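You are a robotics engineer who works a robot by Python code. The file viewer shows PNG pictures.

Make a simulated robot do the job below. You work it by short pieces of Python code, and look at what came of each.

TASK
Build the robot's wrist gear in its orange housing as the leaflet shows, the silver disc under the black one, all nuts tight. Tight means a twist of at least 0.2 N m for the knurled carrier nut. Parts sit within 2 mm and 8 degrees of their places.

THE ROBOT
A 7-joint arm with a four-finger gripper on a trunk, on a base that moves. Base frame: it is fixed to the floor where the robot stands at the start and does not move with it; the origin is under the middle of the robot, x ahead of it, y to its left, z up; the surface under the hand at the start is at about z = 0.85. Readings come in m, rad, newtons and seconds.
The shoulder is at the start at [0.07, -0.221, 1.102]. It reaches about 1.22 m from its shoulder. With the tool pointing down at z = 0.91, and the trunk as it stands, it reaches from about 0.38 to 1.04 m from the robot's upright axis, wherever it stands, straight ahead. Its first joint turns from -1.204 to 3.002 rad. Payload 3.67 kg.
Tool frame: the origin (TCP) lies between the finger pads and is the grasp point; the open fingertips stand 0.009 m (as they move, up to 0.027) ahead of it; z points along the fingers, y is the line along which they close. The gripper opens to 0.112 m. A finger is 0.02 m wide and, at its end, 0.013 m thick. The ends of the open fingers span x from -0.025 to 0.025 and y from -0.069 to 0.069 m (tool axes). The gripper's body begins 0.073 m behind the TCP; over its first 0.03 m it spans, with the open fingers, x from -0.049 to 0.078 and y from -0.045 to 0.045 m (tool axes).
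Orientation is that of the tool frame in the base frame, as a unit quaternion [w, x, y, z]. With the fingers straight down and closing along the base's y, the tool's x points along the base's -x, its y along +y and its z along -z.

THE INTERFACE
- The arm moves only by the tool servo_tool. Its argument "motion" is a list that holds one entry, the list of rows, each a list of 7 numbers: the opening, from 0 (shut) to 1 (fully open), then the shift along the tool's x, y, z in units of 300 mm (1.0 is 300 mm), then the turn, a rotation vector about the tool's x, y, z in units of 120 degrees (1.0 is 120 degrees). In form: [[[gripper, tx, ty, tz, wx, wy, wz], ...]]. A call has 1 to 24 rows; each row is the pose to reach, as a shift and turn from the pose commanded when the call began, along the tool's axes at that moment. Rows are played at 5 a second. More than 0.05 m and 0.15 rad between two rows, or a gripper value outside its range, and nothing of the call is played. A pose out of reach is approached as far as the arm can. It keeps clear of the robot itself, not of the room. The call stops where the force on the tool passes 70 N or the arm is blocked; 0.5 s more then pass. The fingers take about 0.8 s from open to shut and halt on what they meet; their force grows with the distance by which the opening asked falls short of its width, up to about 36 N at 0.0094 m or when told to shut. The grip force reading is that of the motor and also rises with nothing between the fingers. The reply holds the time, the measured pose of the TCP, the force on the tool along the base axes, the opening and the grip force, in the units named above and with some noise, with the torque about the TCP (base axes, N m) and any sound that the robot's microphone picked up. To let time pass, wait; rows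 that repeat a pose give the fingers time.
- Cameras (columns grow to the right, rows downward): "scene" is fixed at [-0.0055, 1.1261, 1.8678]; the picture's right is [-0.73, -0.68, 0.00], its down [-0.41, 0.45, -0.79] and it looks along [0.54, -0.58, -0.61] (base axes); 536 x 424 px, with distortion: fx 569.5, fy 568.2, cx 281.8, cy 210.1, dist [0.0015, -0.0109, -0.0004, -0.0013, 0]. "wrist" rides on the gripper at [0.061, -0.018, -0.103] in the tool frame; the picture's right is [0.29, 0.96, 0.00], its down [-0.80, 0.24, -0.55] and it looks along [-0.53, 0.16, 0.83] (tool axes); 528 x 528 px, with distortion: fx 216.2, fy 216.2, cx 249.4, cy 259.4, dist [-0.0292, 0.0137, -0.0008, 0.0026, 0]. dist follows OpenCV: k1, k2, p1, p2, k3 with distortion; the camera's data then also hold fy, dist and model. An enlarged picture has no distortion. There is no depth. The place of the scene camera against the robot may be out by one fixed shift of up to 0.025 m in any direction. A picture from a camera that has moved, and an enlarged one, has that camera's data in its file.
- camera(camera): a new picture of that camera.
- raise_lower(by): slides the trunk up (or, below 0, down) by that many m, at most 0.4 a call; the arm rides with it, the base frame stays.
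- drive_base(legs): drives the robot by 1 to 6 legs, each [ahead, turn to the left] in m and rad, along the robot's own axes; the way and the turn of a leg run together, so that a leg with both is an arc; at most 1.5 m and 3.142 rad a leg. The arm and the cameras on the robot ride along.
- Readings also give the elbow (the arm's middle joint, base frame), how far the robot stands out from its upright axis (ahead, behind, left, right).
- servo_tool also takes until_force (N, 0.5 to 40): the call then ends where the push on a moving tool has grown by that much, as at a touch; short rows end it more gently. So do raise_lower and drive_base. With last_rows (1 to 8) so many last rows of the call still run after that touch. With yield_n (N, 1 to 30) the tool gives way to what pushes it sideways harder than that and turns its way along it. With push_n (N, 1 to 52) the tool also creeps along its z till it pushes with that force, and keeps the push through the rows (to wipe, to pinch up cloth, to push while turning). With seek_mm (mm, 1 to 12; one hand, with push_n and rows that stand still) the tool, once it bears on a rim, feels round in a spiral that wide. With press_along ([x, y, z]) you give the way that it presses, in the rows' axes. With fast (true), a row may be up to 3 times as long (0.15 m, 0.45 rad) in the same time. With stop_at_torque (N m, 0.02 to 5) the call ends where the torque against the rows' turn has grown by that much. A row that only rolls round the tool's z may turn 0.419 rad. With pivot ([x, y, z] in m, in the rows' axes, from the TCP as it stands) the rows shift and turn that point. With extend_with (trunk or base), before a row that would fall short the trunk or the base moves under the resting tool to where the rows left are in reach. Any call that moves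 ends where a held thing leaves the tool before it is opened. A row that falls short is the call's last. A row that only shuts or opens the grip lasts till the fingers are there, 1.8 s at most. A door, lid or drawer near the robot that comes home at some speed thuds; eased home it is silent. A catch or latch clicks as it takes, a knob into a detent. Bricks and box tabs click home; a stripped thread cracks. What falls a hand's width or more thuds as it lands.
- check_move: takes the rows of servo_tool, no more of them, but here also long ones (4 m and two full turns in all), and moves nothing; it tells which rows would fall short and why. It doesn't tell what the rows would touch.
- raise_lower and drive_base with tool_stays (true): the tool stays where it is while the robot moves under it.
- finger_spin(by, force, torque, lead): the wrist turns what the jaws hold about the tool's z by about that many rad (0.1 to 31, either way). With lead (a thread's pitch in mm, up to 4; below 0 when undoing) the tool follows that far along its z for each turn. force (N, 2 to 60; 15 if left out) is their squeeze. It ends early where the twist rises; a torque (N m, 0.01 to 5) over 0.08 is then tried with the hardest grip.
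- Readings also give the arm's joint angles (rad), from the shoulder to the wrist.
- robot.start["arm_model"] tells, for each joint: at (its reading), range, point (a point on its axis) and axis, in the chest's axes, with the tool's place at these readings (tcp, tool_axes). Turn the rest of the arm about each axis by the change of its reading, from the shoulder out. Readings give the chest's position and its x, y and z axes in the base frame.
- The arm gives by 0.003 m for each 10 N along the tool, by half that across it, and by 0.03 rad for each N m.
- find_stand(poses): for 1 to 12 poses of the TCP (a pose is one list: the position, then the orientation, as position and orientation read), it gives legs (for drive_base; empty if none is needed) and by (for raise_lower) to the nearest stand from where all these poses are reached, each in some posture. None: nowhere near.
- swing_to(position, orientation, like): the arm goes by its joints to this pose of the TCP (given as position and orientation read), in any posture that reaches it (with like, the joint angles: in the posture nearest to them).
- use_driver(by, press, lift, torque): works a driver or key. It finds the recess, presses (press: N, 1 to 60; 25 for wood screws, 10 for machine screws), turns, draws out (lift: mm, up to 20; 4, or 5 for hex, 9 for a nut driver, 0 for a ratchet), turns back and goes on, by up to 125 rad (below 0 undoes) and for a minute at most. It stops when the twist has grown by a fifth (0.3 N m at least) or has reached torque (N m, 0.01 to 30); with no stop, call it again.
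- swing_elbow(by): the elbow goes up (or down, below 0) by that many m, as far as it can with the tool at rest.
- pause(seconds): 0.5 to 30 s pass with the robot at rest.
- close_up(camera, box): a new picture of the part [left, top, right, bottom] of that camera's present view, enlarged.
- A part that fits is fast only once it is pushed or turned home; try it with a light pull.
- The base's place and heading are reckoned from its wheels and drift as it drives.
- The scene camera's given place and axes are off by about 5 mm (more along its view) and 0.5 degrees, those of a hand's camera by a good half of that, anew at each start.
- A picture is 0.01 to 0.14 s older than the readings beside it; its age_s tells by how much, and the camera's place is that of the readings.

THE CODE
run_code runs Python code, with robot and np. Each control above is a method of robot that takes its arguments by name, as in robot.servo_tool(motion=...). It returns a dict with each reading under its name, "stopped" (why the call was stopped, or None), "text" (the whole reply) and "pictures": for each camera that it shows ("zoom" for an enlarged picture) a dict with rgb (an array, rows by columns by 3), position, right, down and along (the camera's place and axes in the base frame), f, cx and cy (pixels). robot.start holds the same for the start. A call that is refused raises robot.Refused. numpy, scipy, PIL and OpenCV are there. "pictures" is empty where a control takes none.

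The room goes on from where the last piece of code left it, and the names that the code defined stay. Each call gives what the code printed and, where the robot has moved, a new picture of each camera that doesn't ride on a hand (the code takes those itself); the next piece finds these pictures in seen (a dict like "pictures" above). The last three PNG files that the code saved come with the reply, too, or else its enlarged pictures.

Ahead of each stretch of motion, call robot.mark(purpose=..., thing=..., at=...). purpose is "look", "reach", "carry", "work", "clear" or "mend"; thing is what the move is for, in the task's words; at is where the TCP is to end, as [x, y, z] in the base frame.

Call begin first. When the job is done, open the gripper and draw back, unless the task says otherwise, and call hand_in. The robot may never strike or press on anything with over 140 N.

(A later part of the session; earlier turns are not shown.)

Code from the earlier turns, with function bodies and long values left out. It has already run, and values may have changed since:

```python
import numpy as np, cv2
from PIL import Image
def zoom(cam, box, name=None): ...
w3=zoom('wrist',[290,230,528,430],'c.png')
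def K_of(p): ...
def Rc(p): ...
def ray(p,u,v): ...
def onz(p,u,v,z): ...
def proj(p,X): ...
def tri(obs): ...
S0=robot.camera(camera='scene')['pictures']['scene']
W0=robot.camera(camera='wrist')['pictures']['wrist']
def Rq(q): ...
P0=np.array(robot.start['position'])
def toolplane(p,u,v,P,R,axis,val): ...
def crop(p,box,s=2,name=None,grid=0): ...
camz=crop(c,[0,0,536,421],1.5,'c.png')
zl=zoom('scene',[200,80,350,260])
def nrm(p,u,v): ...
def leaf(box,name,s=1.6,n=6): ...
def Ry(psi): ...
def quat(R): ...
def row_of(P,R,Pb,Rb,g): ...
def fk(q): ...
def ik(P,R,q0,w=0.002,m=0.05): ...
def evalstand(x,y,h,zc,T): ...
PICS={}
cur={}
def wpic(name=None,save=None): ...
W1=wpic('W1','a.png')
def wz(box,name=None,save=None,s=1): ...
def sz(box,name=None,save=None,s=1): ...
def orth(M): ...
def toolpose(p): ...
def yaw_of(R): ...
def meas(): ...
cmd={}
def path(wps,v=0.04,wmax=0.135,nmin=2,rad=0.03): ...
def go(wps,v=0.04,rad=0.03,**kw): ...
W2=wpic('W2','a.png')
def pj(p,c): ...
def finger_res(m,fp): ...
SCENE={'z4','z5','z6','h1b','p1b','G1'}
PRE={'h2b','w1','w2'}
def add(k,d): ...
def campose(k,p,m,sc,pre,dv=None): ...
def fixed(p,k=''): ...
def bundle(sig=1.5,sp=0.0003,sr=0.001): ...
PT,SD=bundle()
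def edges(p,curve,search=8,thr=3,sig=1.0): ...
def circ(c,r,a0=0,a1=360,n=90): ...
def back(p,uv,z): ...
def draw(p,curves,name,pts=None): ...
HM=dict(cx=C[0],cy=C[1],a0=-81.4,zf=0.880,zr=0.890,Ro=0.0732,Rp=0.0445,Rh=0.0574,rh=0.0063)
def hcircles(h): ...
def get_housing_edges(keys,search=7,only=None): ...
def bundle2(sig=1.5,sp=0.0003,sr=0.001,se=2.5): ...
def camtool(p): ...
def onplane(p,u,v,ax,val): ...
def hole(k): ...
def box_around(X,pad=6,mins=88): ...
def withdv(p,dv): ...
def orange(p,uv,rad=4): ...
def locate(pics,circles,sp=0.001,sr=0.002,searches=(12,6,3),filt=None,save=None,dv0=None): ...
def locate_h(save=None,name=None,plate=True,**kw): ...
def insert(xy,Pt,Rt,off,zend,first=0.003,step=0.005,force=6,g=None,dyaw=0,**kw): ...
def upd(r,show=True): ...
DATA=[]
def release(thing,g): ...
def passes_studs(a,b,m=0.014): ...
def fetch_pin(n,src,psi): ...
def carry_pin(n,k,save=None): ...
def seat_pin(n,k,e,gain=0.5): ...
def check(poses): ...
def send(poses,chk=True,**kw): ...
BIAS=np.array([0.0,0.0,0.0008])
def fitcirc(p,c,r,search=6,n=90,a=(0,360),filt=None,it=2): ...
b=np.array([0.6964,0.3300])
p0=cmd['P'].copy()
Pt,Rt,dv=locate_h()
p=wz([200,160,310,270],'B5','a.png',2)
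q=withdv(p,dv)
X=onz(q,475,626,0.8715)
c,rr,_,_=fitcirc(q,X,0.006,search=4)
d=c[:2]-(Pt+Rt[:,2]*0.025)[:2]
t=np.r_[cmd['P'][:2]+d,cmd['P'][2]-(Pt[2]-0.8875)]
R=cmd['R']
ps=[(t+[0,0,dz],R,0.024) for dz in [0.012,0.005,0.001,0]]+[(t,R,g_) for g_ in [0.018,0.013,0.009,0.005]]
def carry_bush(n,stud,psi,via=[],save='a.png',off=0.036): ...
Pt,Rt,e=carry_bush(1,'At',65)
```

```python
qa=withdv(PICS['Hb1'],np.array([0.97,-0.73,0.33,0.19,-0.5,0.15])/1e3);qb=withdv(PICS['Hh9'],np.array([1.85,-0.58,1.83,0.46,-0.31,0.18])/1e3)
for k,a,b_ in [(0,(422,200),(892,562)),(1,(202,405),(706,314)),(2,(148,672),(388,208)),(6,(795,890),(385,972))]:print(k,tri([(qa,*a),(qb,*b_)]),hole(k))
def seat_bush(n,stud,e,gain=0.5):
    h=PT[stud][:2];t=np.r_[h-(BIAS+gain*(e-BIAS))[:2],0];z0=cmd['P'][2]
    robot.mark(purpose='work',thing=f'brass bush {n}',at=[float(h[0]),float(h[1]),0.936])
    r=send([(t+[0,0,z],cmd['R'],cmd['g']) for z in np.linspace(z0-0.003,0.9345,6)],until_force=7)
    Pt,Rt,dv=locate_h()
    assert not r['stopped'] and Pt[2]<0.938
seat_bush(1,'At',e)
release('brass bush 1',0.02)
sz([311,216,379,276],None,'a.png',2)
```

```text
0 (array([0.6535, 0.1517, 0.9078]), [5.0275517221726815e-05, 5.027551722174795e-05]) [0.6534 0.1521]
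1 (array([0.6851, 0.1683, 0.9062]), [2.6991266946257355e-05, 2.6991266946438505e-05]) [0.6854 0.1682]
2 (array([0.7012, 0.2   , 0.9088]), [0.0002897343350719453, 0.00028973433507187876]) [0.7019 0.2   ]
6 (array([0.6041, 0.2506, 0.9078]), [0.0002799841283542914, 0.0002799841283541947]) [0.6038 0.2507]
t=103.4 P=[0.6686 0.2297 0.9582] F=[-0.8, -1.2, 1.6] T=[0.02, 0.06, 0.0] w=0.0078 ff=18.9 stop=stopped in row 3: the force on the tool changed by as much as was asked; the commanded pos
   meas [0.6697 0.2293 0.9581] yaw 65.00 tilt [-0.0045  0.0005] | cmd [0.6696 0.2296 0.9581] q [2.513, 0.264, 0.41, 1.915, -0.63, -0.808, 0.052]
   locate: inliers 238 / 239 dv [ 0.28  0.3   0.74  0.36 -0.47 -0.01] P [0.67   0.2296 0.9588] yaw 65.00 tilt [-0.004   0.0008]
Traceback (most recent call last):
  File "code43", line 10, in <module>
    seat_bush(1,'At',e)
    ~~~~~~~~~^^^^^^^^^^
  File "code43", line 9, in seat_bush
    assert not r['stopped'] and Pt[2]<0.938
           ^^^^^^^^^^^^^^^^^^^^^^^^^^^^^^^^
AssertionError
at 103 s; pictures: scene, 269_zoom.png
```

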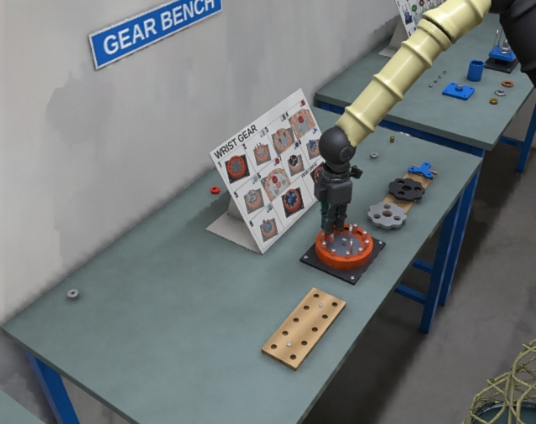

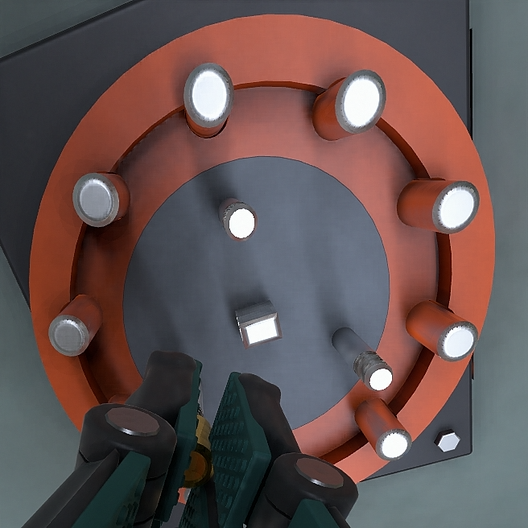

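```python
import io,contextlib
def quiet(f,*a,**k):
    with contextlib.redirect_stdout(io.StringIO()):return f(*a,**k)
rimc={'rim':hcircles(HM)['rim'][:4]+(240,),'plate':hcircles(HM)['plate']}
VW={}
for k in ['H5','Hh0','Hh6','Hh1','Hh7','Hh2','Hh8','Hh3','Hh9','Hh4','Hb1']:
    _,_,dv_=quiet(locate,[PICS[k]],rimc,filt=lambda p,uv,n:orange(p,uv));VW[k]=withdv(PICS[k],dv_)
def blob(p,X,r,thr=None):
    uv=proj(p,circ(X,r*1.5,n=24)[:,0]);l,t=np.floor(uv.min(0)).astype(int);r_,b=np.ceil(uv.max(0)).astype(int)
    if l<0 or t<0 or r_>=p['rgb'].shape[1] or b>=p['rgb'].shape[0]:return None
    im=p['rgb'][t:b,l:r_].min(2).astype(float);c=proj(p,X)[0]-[l,t];v=np.median(im[int(c[1])-4:int(c[1])+5,int(c[0])-4:int(c[0])+5])
    m=(abs(im-v)<max(10,0.12*v)).astype(np.uint8);m=cv2.morphologyEx(m,cv2.MORPH_OPEN,np.ones((7,7),np.uint8))
    n,lab=cv2.connectedComponents(m);i=lab[int(c[1]),int(c[0])]
    if i==0 or v<90:return None
    yy,xx=np.nonzero(lab==i);Y=back(p,np.c_[xx+l,yy+t],X[2]);cc=Y.mean(0);ev=np.sqrt(np.linalg.eigvalsh(np.cov(Y[:,:2].T)))*2
    if abs(ev[0]/ev[1]-1)>0.1 or abs(ev.mean()/r-1)>0.15:return None
    return proj(p,cc)[0],cc,ev
for s_ in ['At','Bt','Ct']:
    obs=[]
    for k,p in VW.items():
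        b_=blob(p,PT[s_],0.0028)
        if b_:obs.append((p,*b_[0]));print(s_,k,np.round((b_[1]-PT[s_])[:2]*1e3,2),np.round(b_[2]*1e3,2))
    if len(obs)>1:print(s_,tri(obs)[0],PT[s_])
Pt,Rt,dv=locate_h()
p=wz([225,195,285,255],'BB','a.png',2);draw(camtool(p),[circ([0,0,0.016],0.006)[:,0],circ([0,0,0.035],0.007)[:,0]],'a.png')
X=Pt+Rt[:,2]*0.035;uv=proj(fixed(S0),X)[0]
g=fixed(sz([uv[0]-12,uv[1]-12,uv[0]+12,uv[1]+8],'G8',None,2),'G8')
draw(g,[circ(X,0.007,n=50)[:,0],circ(PT['At']-[0,0,0.01],0.004,n=30)[:,0]],'b.png')
```

```text
At Hh6 [ 0.01 -0.02] [2.69 2.87]
At Hh7 [0.26 0.06] [2.77 2.92]
At Hh8 [0.15 0.06] [2.64 2.83]
At Hh9 [0.02 0.11] [2.9  2.91]
At [0.6696 0.2294 0.9235] [0.6695 0.2294 0.9233]
Bt H5 [-0.03 -0.07] [2.63 2.81]
Bt Hh1 [-0.01  0.06] [2.9  2.92]
Bt Hh7 [0.12 0.13] [2.88 3.02]
Bt Hh2 [-0.08  0.1 ] [2.9  2.95]
Bt Hh8 [0.05 0.02] [2.73 2.81]
Bt Hh3 [-0.1  -0.03] [2.71 2.82]
Bt Hh9 [-0.09  0.11] [2.91 2.92]
Bt Hh4 [-0.15 -0.05] [2.75 2.86]
Bt Hb1 [-0.02  0.04] [2.91 2.93]
Bt [0.6494 0.1778 0.9235] [0.6494 0.1778 0.9233]
Ct H5 [ 0.21 -0.03] [2.74 2.8 ]
Ct Hh0 [0.23 0.  ] [2.7 2.8]
Ct Hh6 [0.18 0.01] [2.75 2.97]
Ct Hh1 [0.12 0.13] [2.91 2.94]
Ct Hh2 [-0.13  0.24] [2.71 2.76]
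Ct Hh8 [0.07 0.05] [2.87 2.91]
Ct Hh3 [-0.04  0.04] [2.71 2.89]
Ct Hh9 [-0.02  0.17] [2.58 2.64]
Ct Hb1 [0.08 0.05] [2.89 2.93]
Ct [0.6148 0.2211 0.9236] [0.6147 0.2211 0.9234]
   locate: inliers 238 / 239 dv [ 0.28  0.31  0.74  0.33 -0.51 -0.01] P [0.67   0.2296 0.9588] yaw 65.00 tilt [-0.004   0.0008]
at 103 s; pictures: a.png, b.png
```

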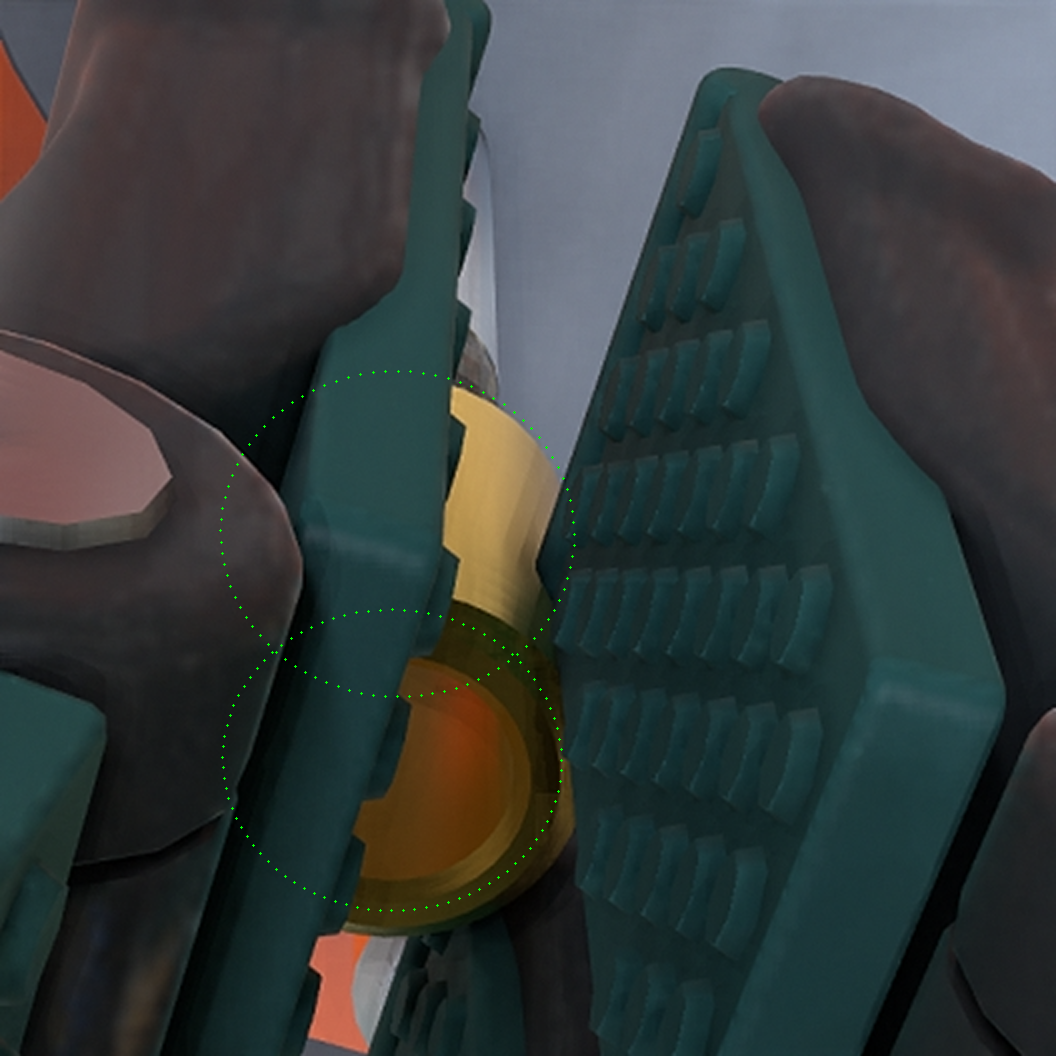

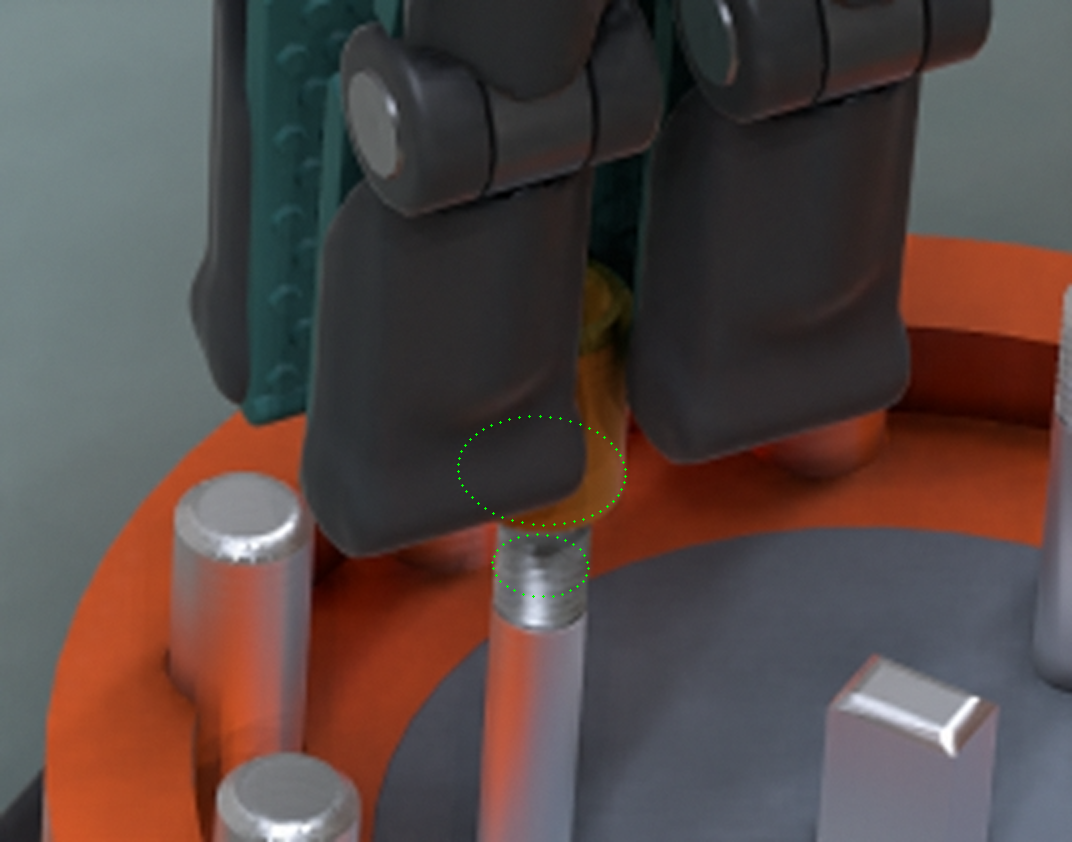

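```python
for s_,v in dict(At=[0.6696,0.2294,0.9235],Bt=[0.6494,0.1778,0.9235],Ct=[0.6148,0.2211,0.9236]).items():PT[s_]=np.array(v)
t=np.r_[cmd['P'][:2]+[-0.0005,-0.0004],0]
r=send([(t+[0,0,z],cmd['R'],cmd['g']) for z in [0.9575,0.955,0.951,0.946,0.941,0.936]],until_force=9)
Pt,Rt,dv=locate_h()
```

```text
t=104.9 P=[0.6684 0.23   0.9372] F=[-0.1, 0.1, 0.2] T=[0.0, 0.04, -0.01] w=0.0078 ff=19.0 stop=
   meas [0.6688 0.23   0.936 ] yaw 65.01 tilt [-0.0043 -0.0006] | cmd [0.6691 0.2292 0.936 ] q [2.487, 0.251, 0.398, 1.92, -0.639, -0.77, 0.059]
   locate: inliers 239 / 243 dv [ 0.99 -0.65  1.12  0.59 -0.35  0.14] P [0.6697 0.2293 0.9371] yaw 65.01 tilt [-0.004 -0.   ]
at 105 s; pictures: scene, 279_zoom.png
```

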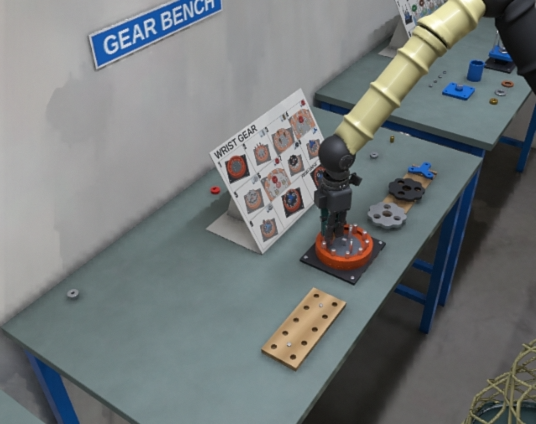

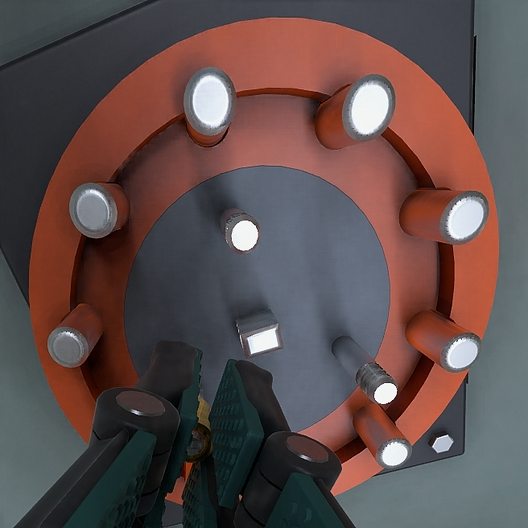

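```python
release('brass bush 1',0.02)
b=PT['bR'][:2];R=Ry(5);p0=cmd['P'].copy()
robot.mark(purpose='reach',thing='brass bush 2',at=[float(b[0]),float(b[1]),0.886])
go([([p0[0],p0[1],0.995],cmd['R'],0.02),([b[0],b[1],0.96],R,0.03),([b[0],b[1],0.915],R,0.03)],v=0.045,rad=0.03)
wpic('W13','a.png')
sz([311,216,379,276],None,'b.png',2)
p=wz([200,150,310,260],'B6','c.png',2);q=withdv(p,np.zeros(6));print(proj(q,[b[0],b[1],0.8715]))
```

```text
t=105.7 P=[0.668  0.2304 0.9372] F=[-1.2, 0.0, 0.0] T=[0.03, 0.01, -0.01] w=0.0202 ff=0.1 stop=
    ['mean force: [0.23, 0.13, -0.06]']
   meas [0.6684 0.2303 0.9361] yaw 65.02 tilt [-0.0041 -0.0002] | cmd [0.6691 0.2292 0.936 ] q [2.487, 0.251, 0.398, 1.92, -0.639, -0.77, 0.059]
t=110.1 P=[ 0.8611 -0.34    0.9161] F=[0.1, 0.1, 0.2] T=[-0.01, -0.02, 0.01] w=0.03 ff=0.0 stop=
   meas [ 0.8609 -0.3399  0.9141] yaw 4.97 tilt [-0.0045 -0.0017] | cmd [ 0.8614 -0.3407  0.915 ] q [2.805, 0.77, -0.433, 1.702, -0.656, -0.855, 0.15]
[[446.5099 689.0593]]
at 110 s; pictures: scene, a.png, b.png, c.png
```

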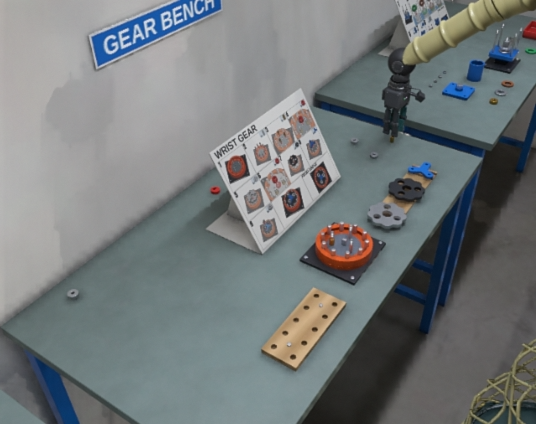

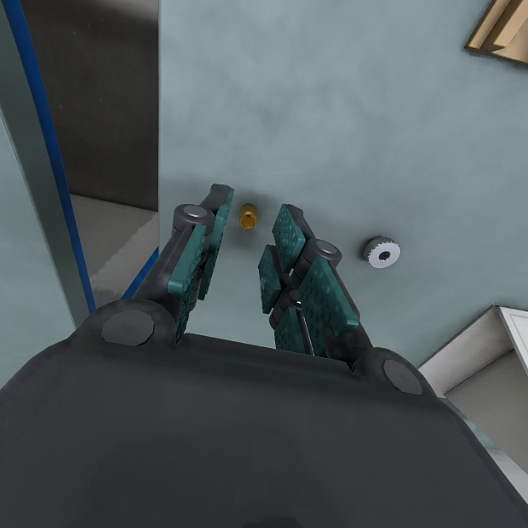

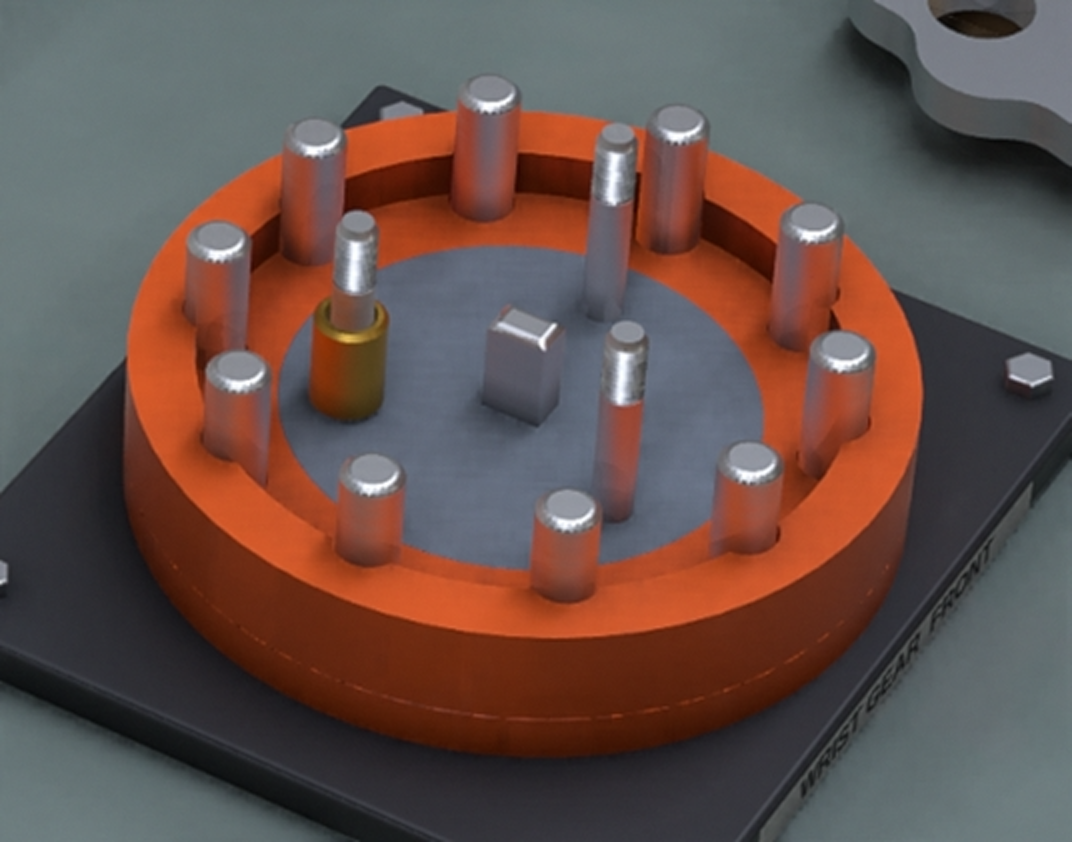

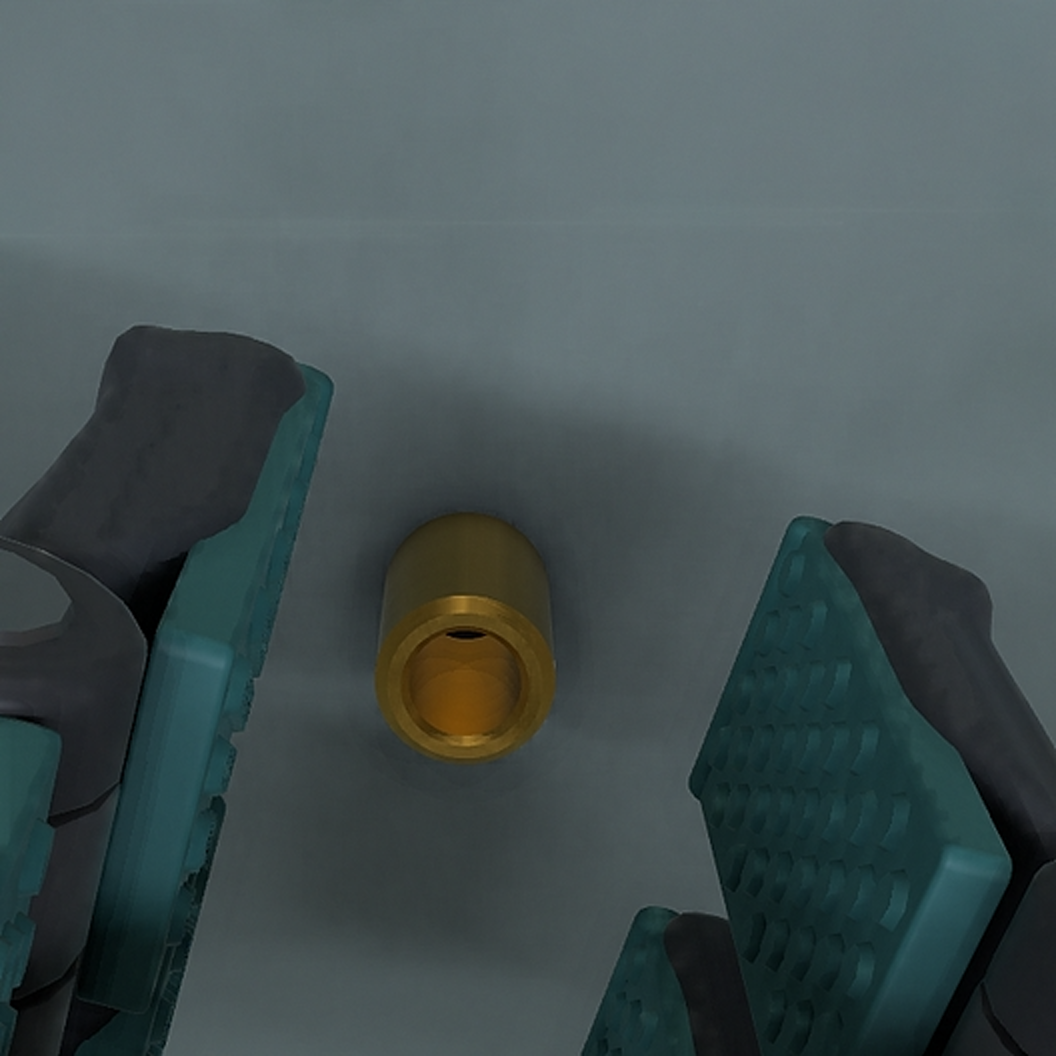

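```python
wz([340,210,428,298],'NA1','c.png',2)
def grab_bush(p,uv):
    zt=(cur['P'][2]+cur['mP'][2]+cmd['P'][2])/3+0.0006
    X=onplane(camtool(p),*uv,2,zt-0.8715);d=cmd['R']@np.array([X[0],X[1],0])-np.r_[cur['mR'][:2,2],0]*(0.025-X[2]);print('   offset mm',d*1e3)
    t=np.r_[cmd['P'][:2]+d[:2],cmd['P'][2]-(zt-0.8875)];R=cmd['R']
    ps=[(t+[0,0,dz],R,0.026) for dz in [0.016,0.006,0.001,0]]+[(t,R,g_) for g_ in [0.018,0.013,0.009,0.005]]
    r=send(ps);assert 0.006<r['gripper_width']<0.011
grab_bush(p,(465,685))
BIAS=np.array([0.0001,0.0,0.0008])
Pt,Rt,e=carry_bush(2,'Bt',35)
```

```text
offset mm [0.3511 0.5849 0.    ]
t=112.6 P=[ 0.8613 -0.3392  0.8872] F=[-0.8, -0.8, 0.1] T=[0.02, 0.0, -0.01] w=0.008 ff=20.8 stop=
    ['mean force: [0.05, 0.02, -0.11]']
   meas [ 0.8616 -0.3397  0.8867] yaw 5.05 tilt [-0.0002 -0.0039] | cmd [ 0.8617 -0.3402  0.8868] q [2.763, 0.791, -0.421, 1.705, -0.681, -0.813, 0.171]
t=117.0 P=[0.6474 0.1785 0.9654] F=[-0.5, 0.5, -0.5] T=[0.02, 0.0, 0.02] w=0.008 ff=20.4 stop=
   meas [0.6487 0.1793 0.9654] yaw 34.77 tilt [-0.0008  0.0008] | cmd [0.6493 0.1778 0.9639] q [2.634, 0.192, 0.26, 2.032, -0.457, -0.703, 0.41]
   locate: inliers 190 / 195 dv [-0.9  -0.59  0.54  0.    0.08  0.12] P [0.6478 0.1787 0.9659] yaw 34.78 tilt [-0.0009  0.0008]
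   tip true-cmd mm [-1.5   0.92  2.05]
at 117 s; pictures: scene, c.png, a.png, b.png
```

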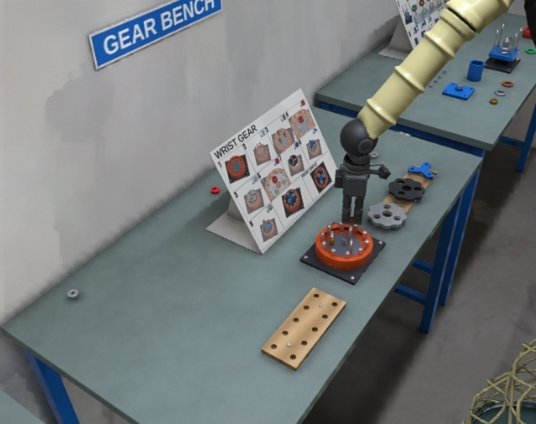

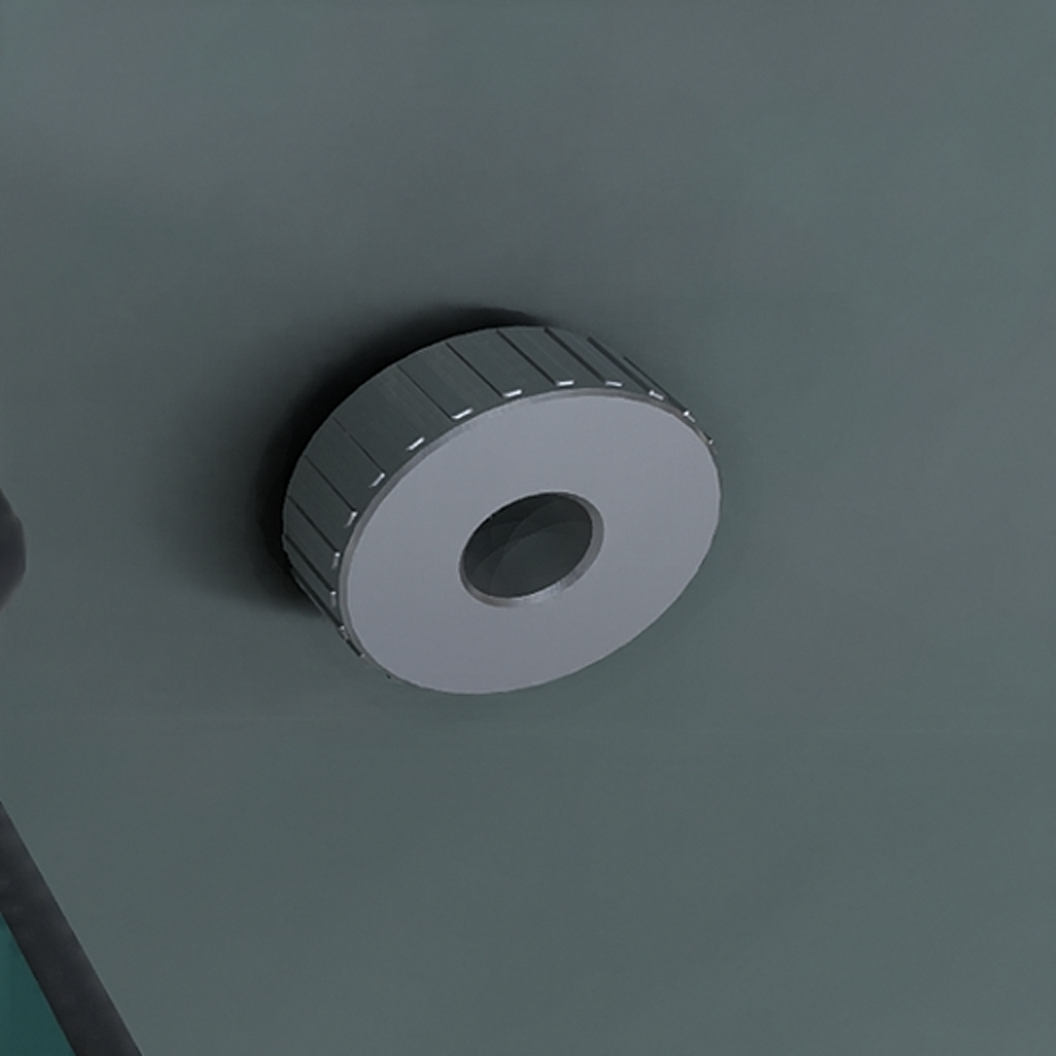

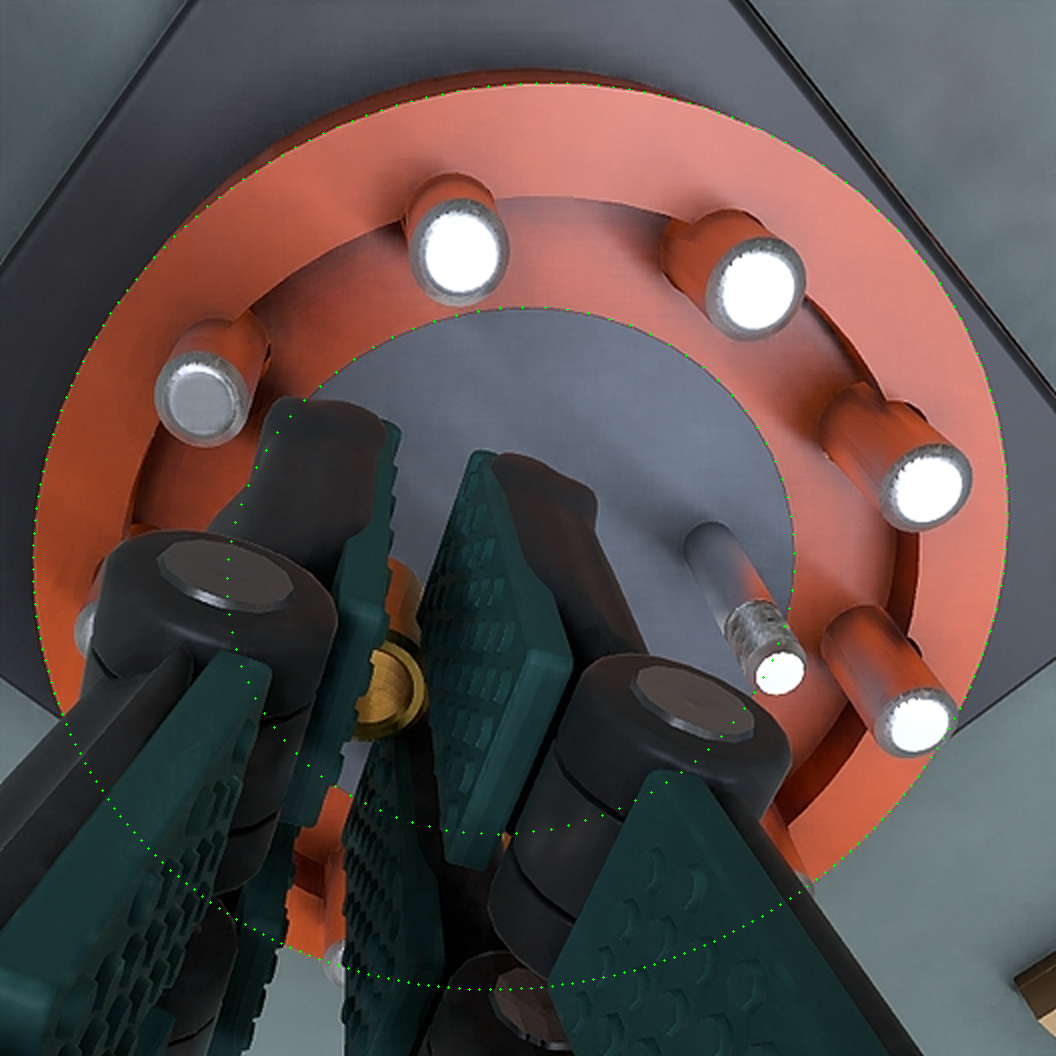

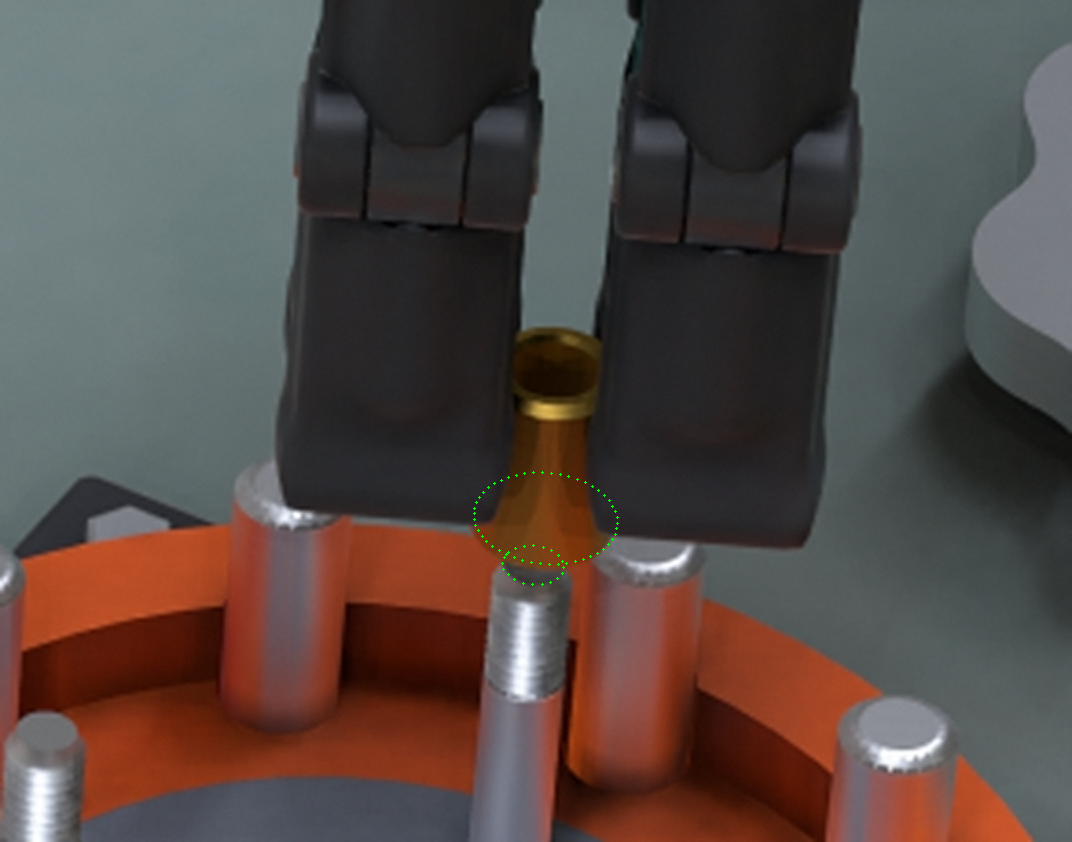

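```python
def seat_bush(n,stud,e,gain=0.6):
    h=PT[stud][:2];t=np.r_[h-(BIAS+gain*(e-BIAS))[:2],0];z0=cmd['P'][2]
    robot.mark(purpose='work',thing=f'brass bush {n}',at=[float(h[0]),float(h[1]),0.937])
    r=send([(t+[0,0,z],cmd['R'],cmd['g']) for z in [z0-0.003,0.959,0.957,0.954,0.949,0.944,0.94,0.936]],until_force=9)
    Pt,Rt,dv=locate_h();print('   off mm',((Pt+Rt[:,2]*0.036)[:2]-h)*1e3)
    return r,Pt,Rt
r,Pt,Rt=seat_bush(2,'Bt',e)
```

```text
t=118.9 P=[0.6489 0.1778 0.938 ] F=[-0.2, -0.2, -0.5] T=[0.01, 0.01, 0.02] w=0.008 ff=20.3 stop=
   meas [0.6495 0.1777 0.9367] yaw 34.96 tilt [-0.0012  0.0016] | cmd [0.6503 0.1772 0.936 ] q [2.594, 0.18, 0.246, 2.039, -0.468, -0.651, 0.414]
   locate: inliers 185 / 191 dv [ 0.03 -0.15  1.07 -0.01 -0.06 -0.  ] P [0.6495 0.1776 0.9378] yaw 34.96 tilt [-0.0011  0.0016]
   off mm [ 0.109  -0.1936]
at 119 s; pictures: scene, 305_zoom.png
```

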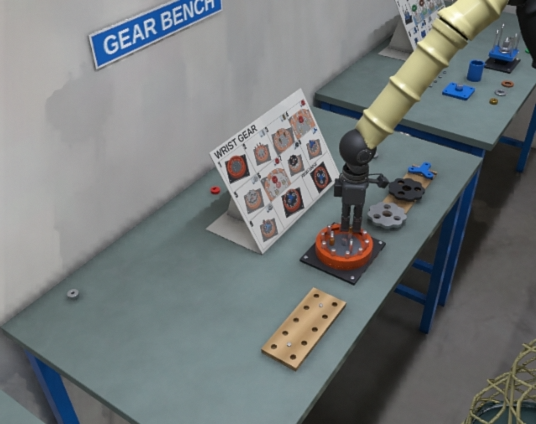

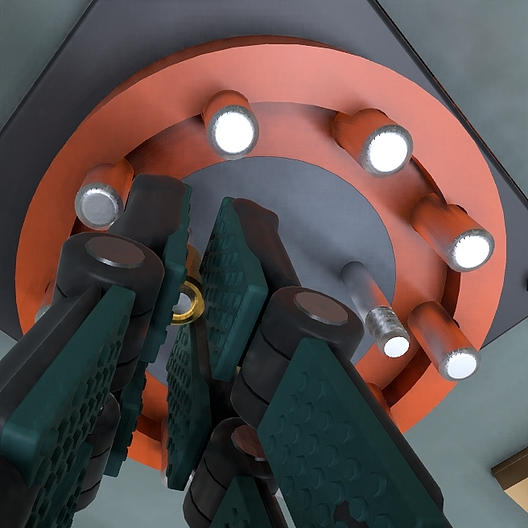

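```python
PICS['zl']=zl;PICS['w3']=w3;PRE.add('w3');SCENE.add('zl')
a_,b_=fixed(zl,'zl'),fixed(w3,'w3')
TL=tri([(a_,114,170),(b_,499,425)])[0];BR=onz(a_,422,228,0.853);BL=onz(a_,238,405,0.853);TR=TL+BR-BL;print(TL,TR,BL,BR,onz(a_,329,19,TL[2]))
S=fixed(S0);print('cam',onz(fixed(camz),366,302,0.8615),'farnut',onz(S,73,292.5,0.864),'wall',onz(S,1,327,0.8515),onz(S,313,107,0.8515),'front',onz(S,483,158,0.8515),onz(S,302,423,0.8515),'foot',onz(S,206,230,0.8515))
release('brass bush 2',0.02)
b=np.array([1.0392,-0.1602]);R=Ry(10);p0=cmd['P'].copy()
robot.mark(purpose='reach',thing='brass bush 3',at=[float(b[0]),float(b[1]),0.887])
go([([p0[0],p0[1],1.0],cmd['R'],0.02),([0.86,-0.175,0.99],Ry(18),0.025),([b[0],b[1],0.965],R,0.03),([b[0],b[1],0.918],R,0.03)],v=0.042,rad=0.06)
wpic('W14','a.png')
p=wz([200,150,310,260],'B7','c.png',2);q=withdv(p,np.zeros(6));print(proj(q,[b[0],b[1],0.8715]))
```

```text
[0.9447 0.3805 1.1167] [ 1.0023 -0.0311  1.1167] [0.8011 0.3534 0.853 ] [ 0.8587 -0.0581  0.853 ] [ 1.0049 -0.033   1.1167]
cam [1.0951 0.2506 0.8615] farnut [1.0352 0.7674 0.864 ] wall [1.075  0.9329 0.8515] [ 1.2177 -0.3524  0.8515] front [ 0.584  -0.4539  0.8515] [0.4048 0.6527 0.8515] foot [0.9831 0.3882 0.8515]
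t=119.5 P=[0.6481 0.1779 0.9375] F=[0.3, 0.4, -0.3] T=[0.02, 0.01, 0.0] w=0.0203 ff=0.0 stop=
    ['mean force: [-0.18, -0.15, 0.1]']
   meas [0.6493 0.1786 0.9367] yaw 34.87 tilt [-0.0015 -0.001 ] | cmd [0.6503 0.1772 0.936 ] q [2.594, 0.178, 0.246, 2.039, -0.466, -0.651, 0.414]
t=124.1 P=[ 1.0375 -0.1596  0.9173] F=[-0.1, -0.7, 0.0] T=[0.03, -0.01, 0.0] w=0.0298 ff=0.1 stop=
   meas [ 1.0375 -0.1602  0.9188] yaw 10.10 tilt [-0.002 -0.   ] | cmd [ 1.0392 -0.1602  0.918 ] q [2.295, 0.623, -0.009, 1.196, -0.456, -1.044, 0.084]
[[449.8355 680.2685]]
at 124 s; pictures: scene, a.png, c.png
```

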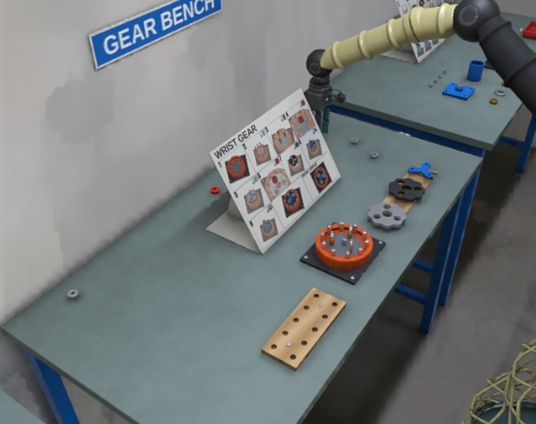

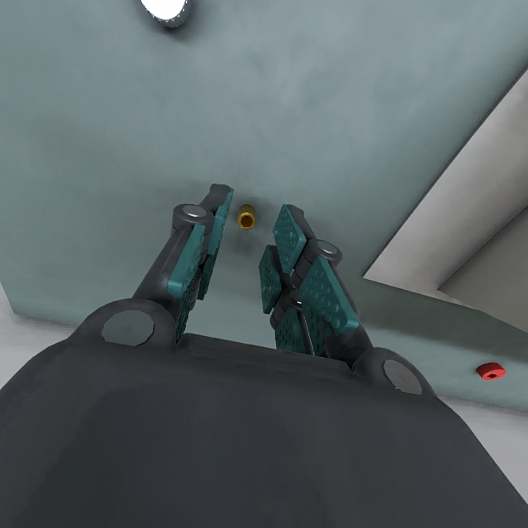

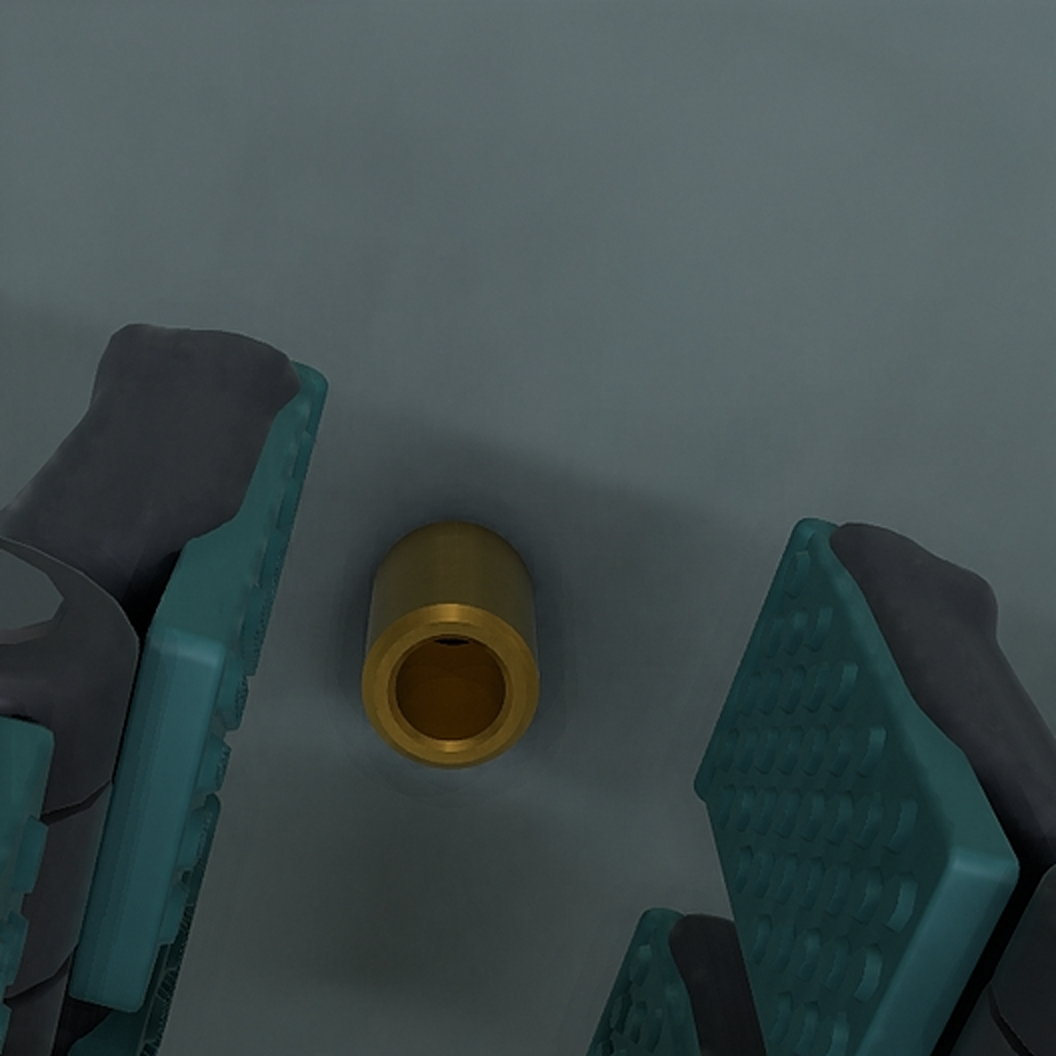

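```python
c2=wz([462,342,522,402],'C2','a.png',2);q2=withdv(c2,np.zeros(6))
W=withdv(PICS['W14'],np.zeros(6))
print(onz(W,491,373,0.8615),'foot corner',onz(W,363,277,0.853),'strut foot',onz(W,438,290,0.853),'wall',onz(W,500,407,0.8515),onz(W,40,321,0.8515))
wz([350,150,528,420],None,'b.png',2)
```

```text
[1.0945 0.2399 0.8615] foot corner [ 1.0484 -0.0271  0.853 ] strut foot [1.0265 0.0555 0.853 ] wall [1.1613 0.3845 0.8515] [ 1.2734 -0.3223  0.8515]
at 124 s; pictures: a.png, b.png
```

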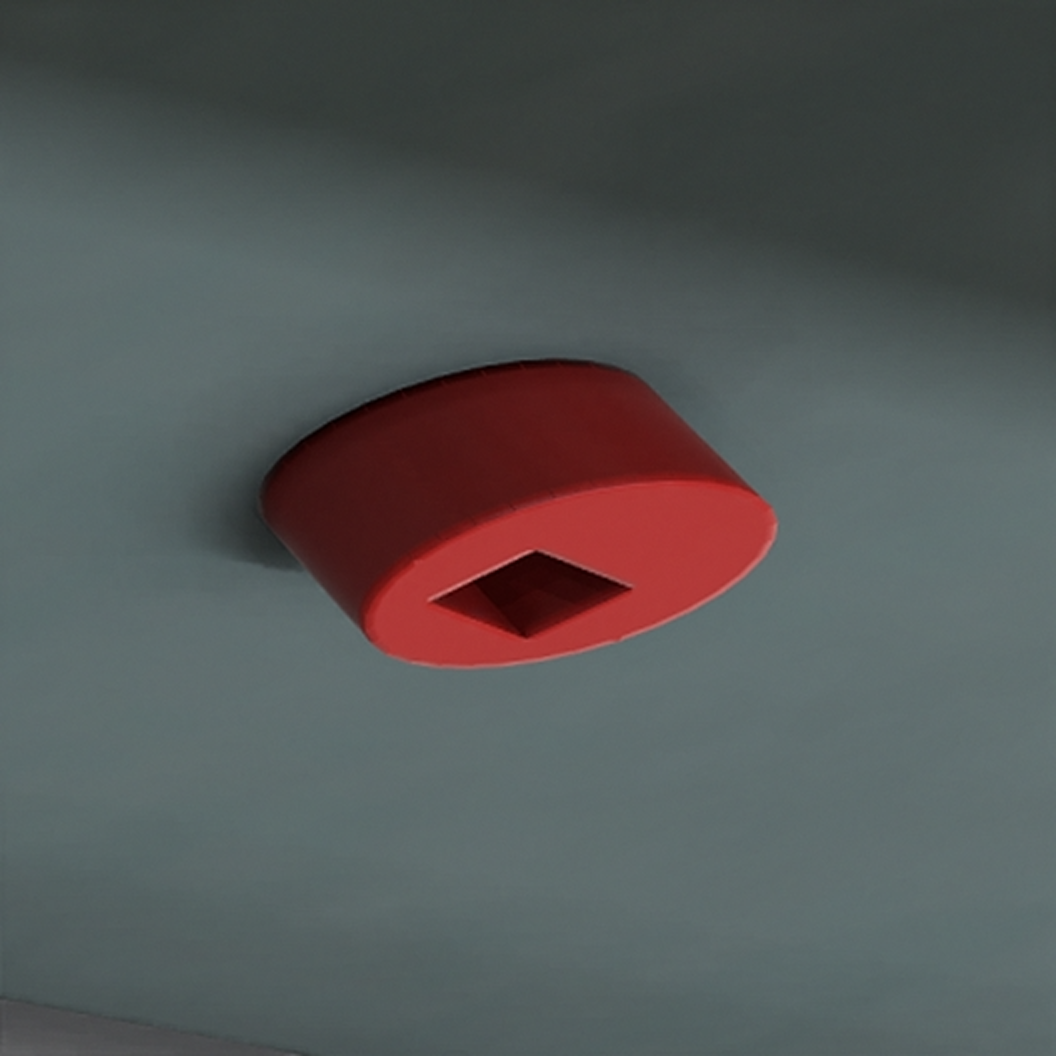

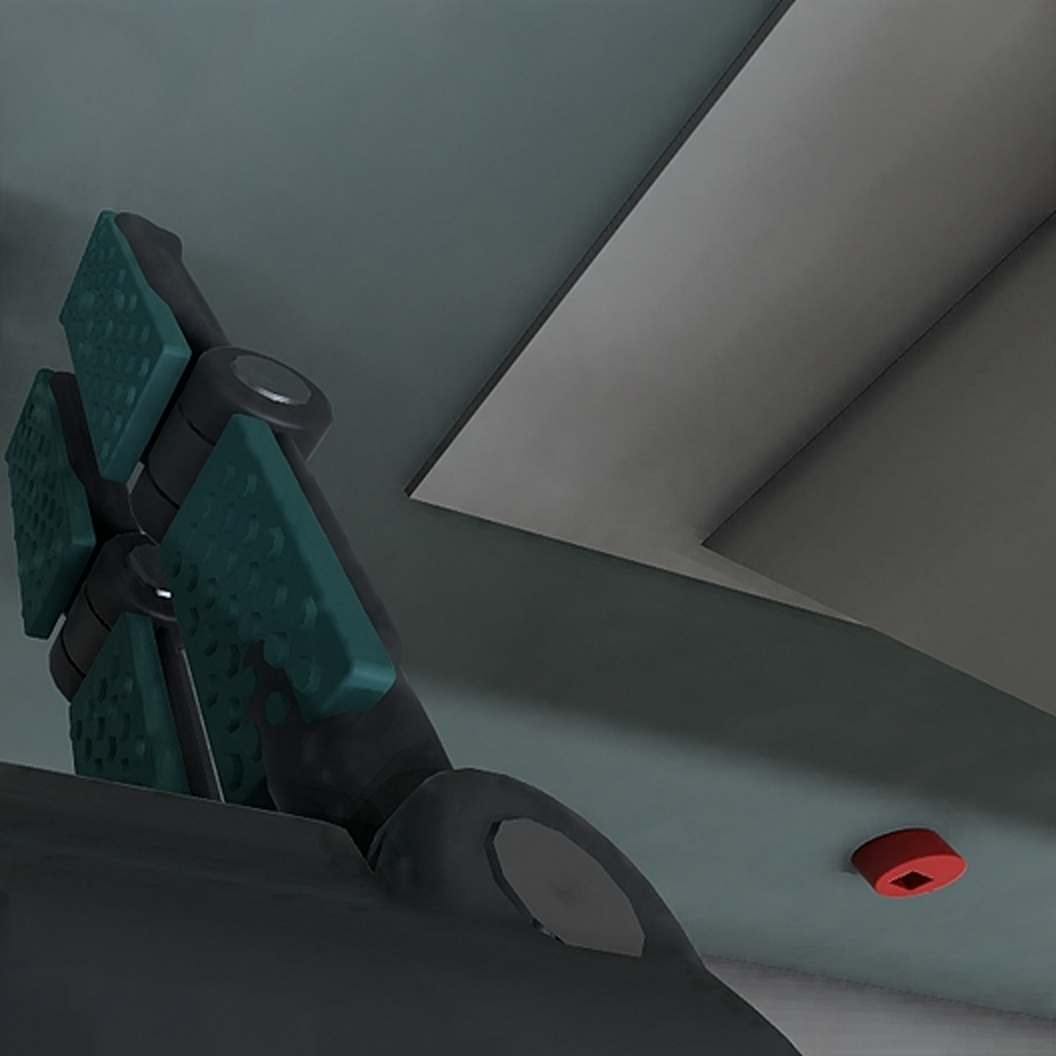

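```python
def topview(p,res=0.003,z=0.855):
    xs=np.arange(1.32,0.32,-res);ys=np.arange(1.0,-0.52,-res)
    X,Y=np.meshgrid(xs,ys,indexing='ij');Pw=np.c_[X.ravel(),Y.ravel(),np.full(X.size,z)]
    c=(Pw-p['position'])@Rc(p);uv=proj(p,Pw);uv[(c[:,2]<0.02)|(np.hypot(c[:,0],c[:,1])>2*c[:,2])]=-10
    uv=uv.reshape(*X.shape,2).astype(np.float32)
    return cv2.remap(p['rgb'],uv[...,0],uv[...,1],cv2.INTER_LINEAR)
W0['P']=P0
vs=[topview(fixed(S0)),topview(fixed(W0,'w1')),topview(fixed(W1)),topview(fixed(W2)),topview(fixed(PICS['W13'])),topview(fixed(PICS['W14']))]
Image.fromarray(np.vstack([np.hstack(vs[0:2]),np.hstack(vs[2:4]),np.hstack(vs[4:6])])).save('a.png')
```

```text
at 124 s; pictures: a.png
```

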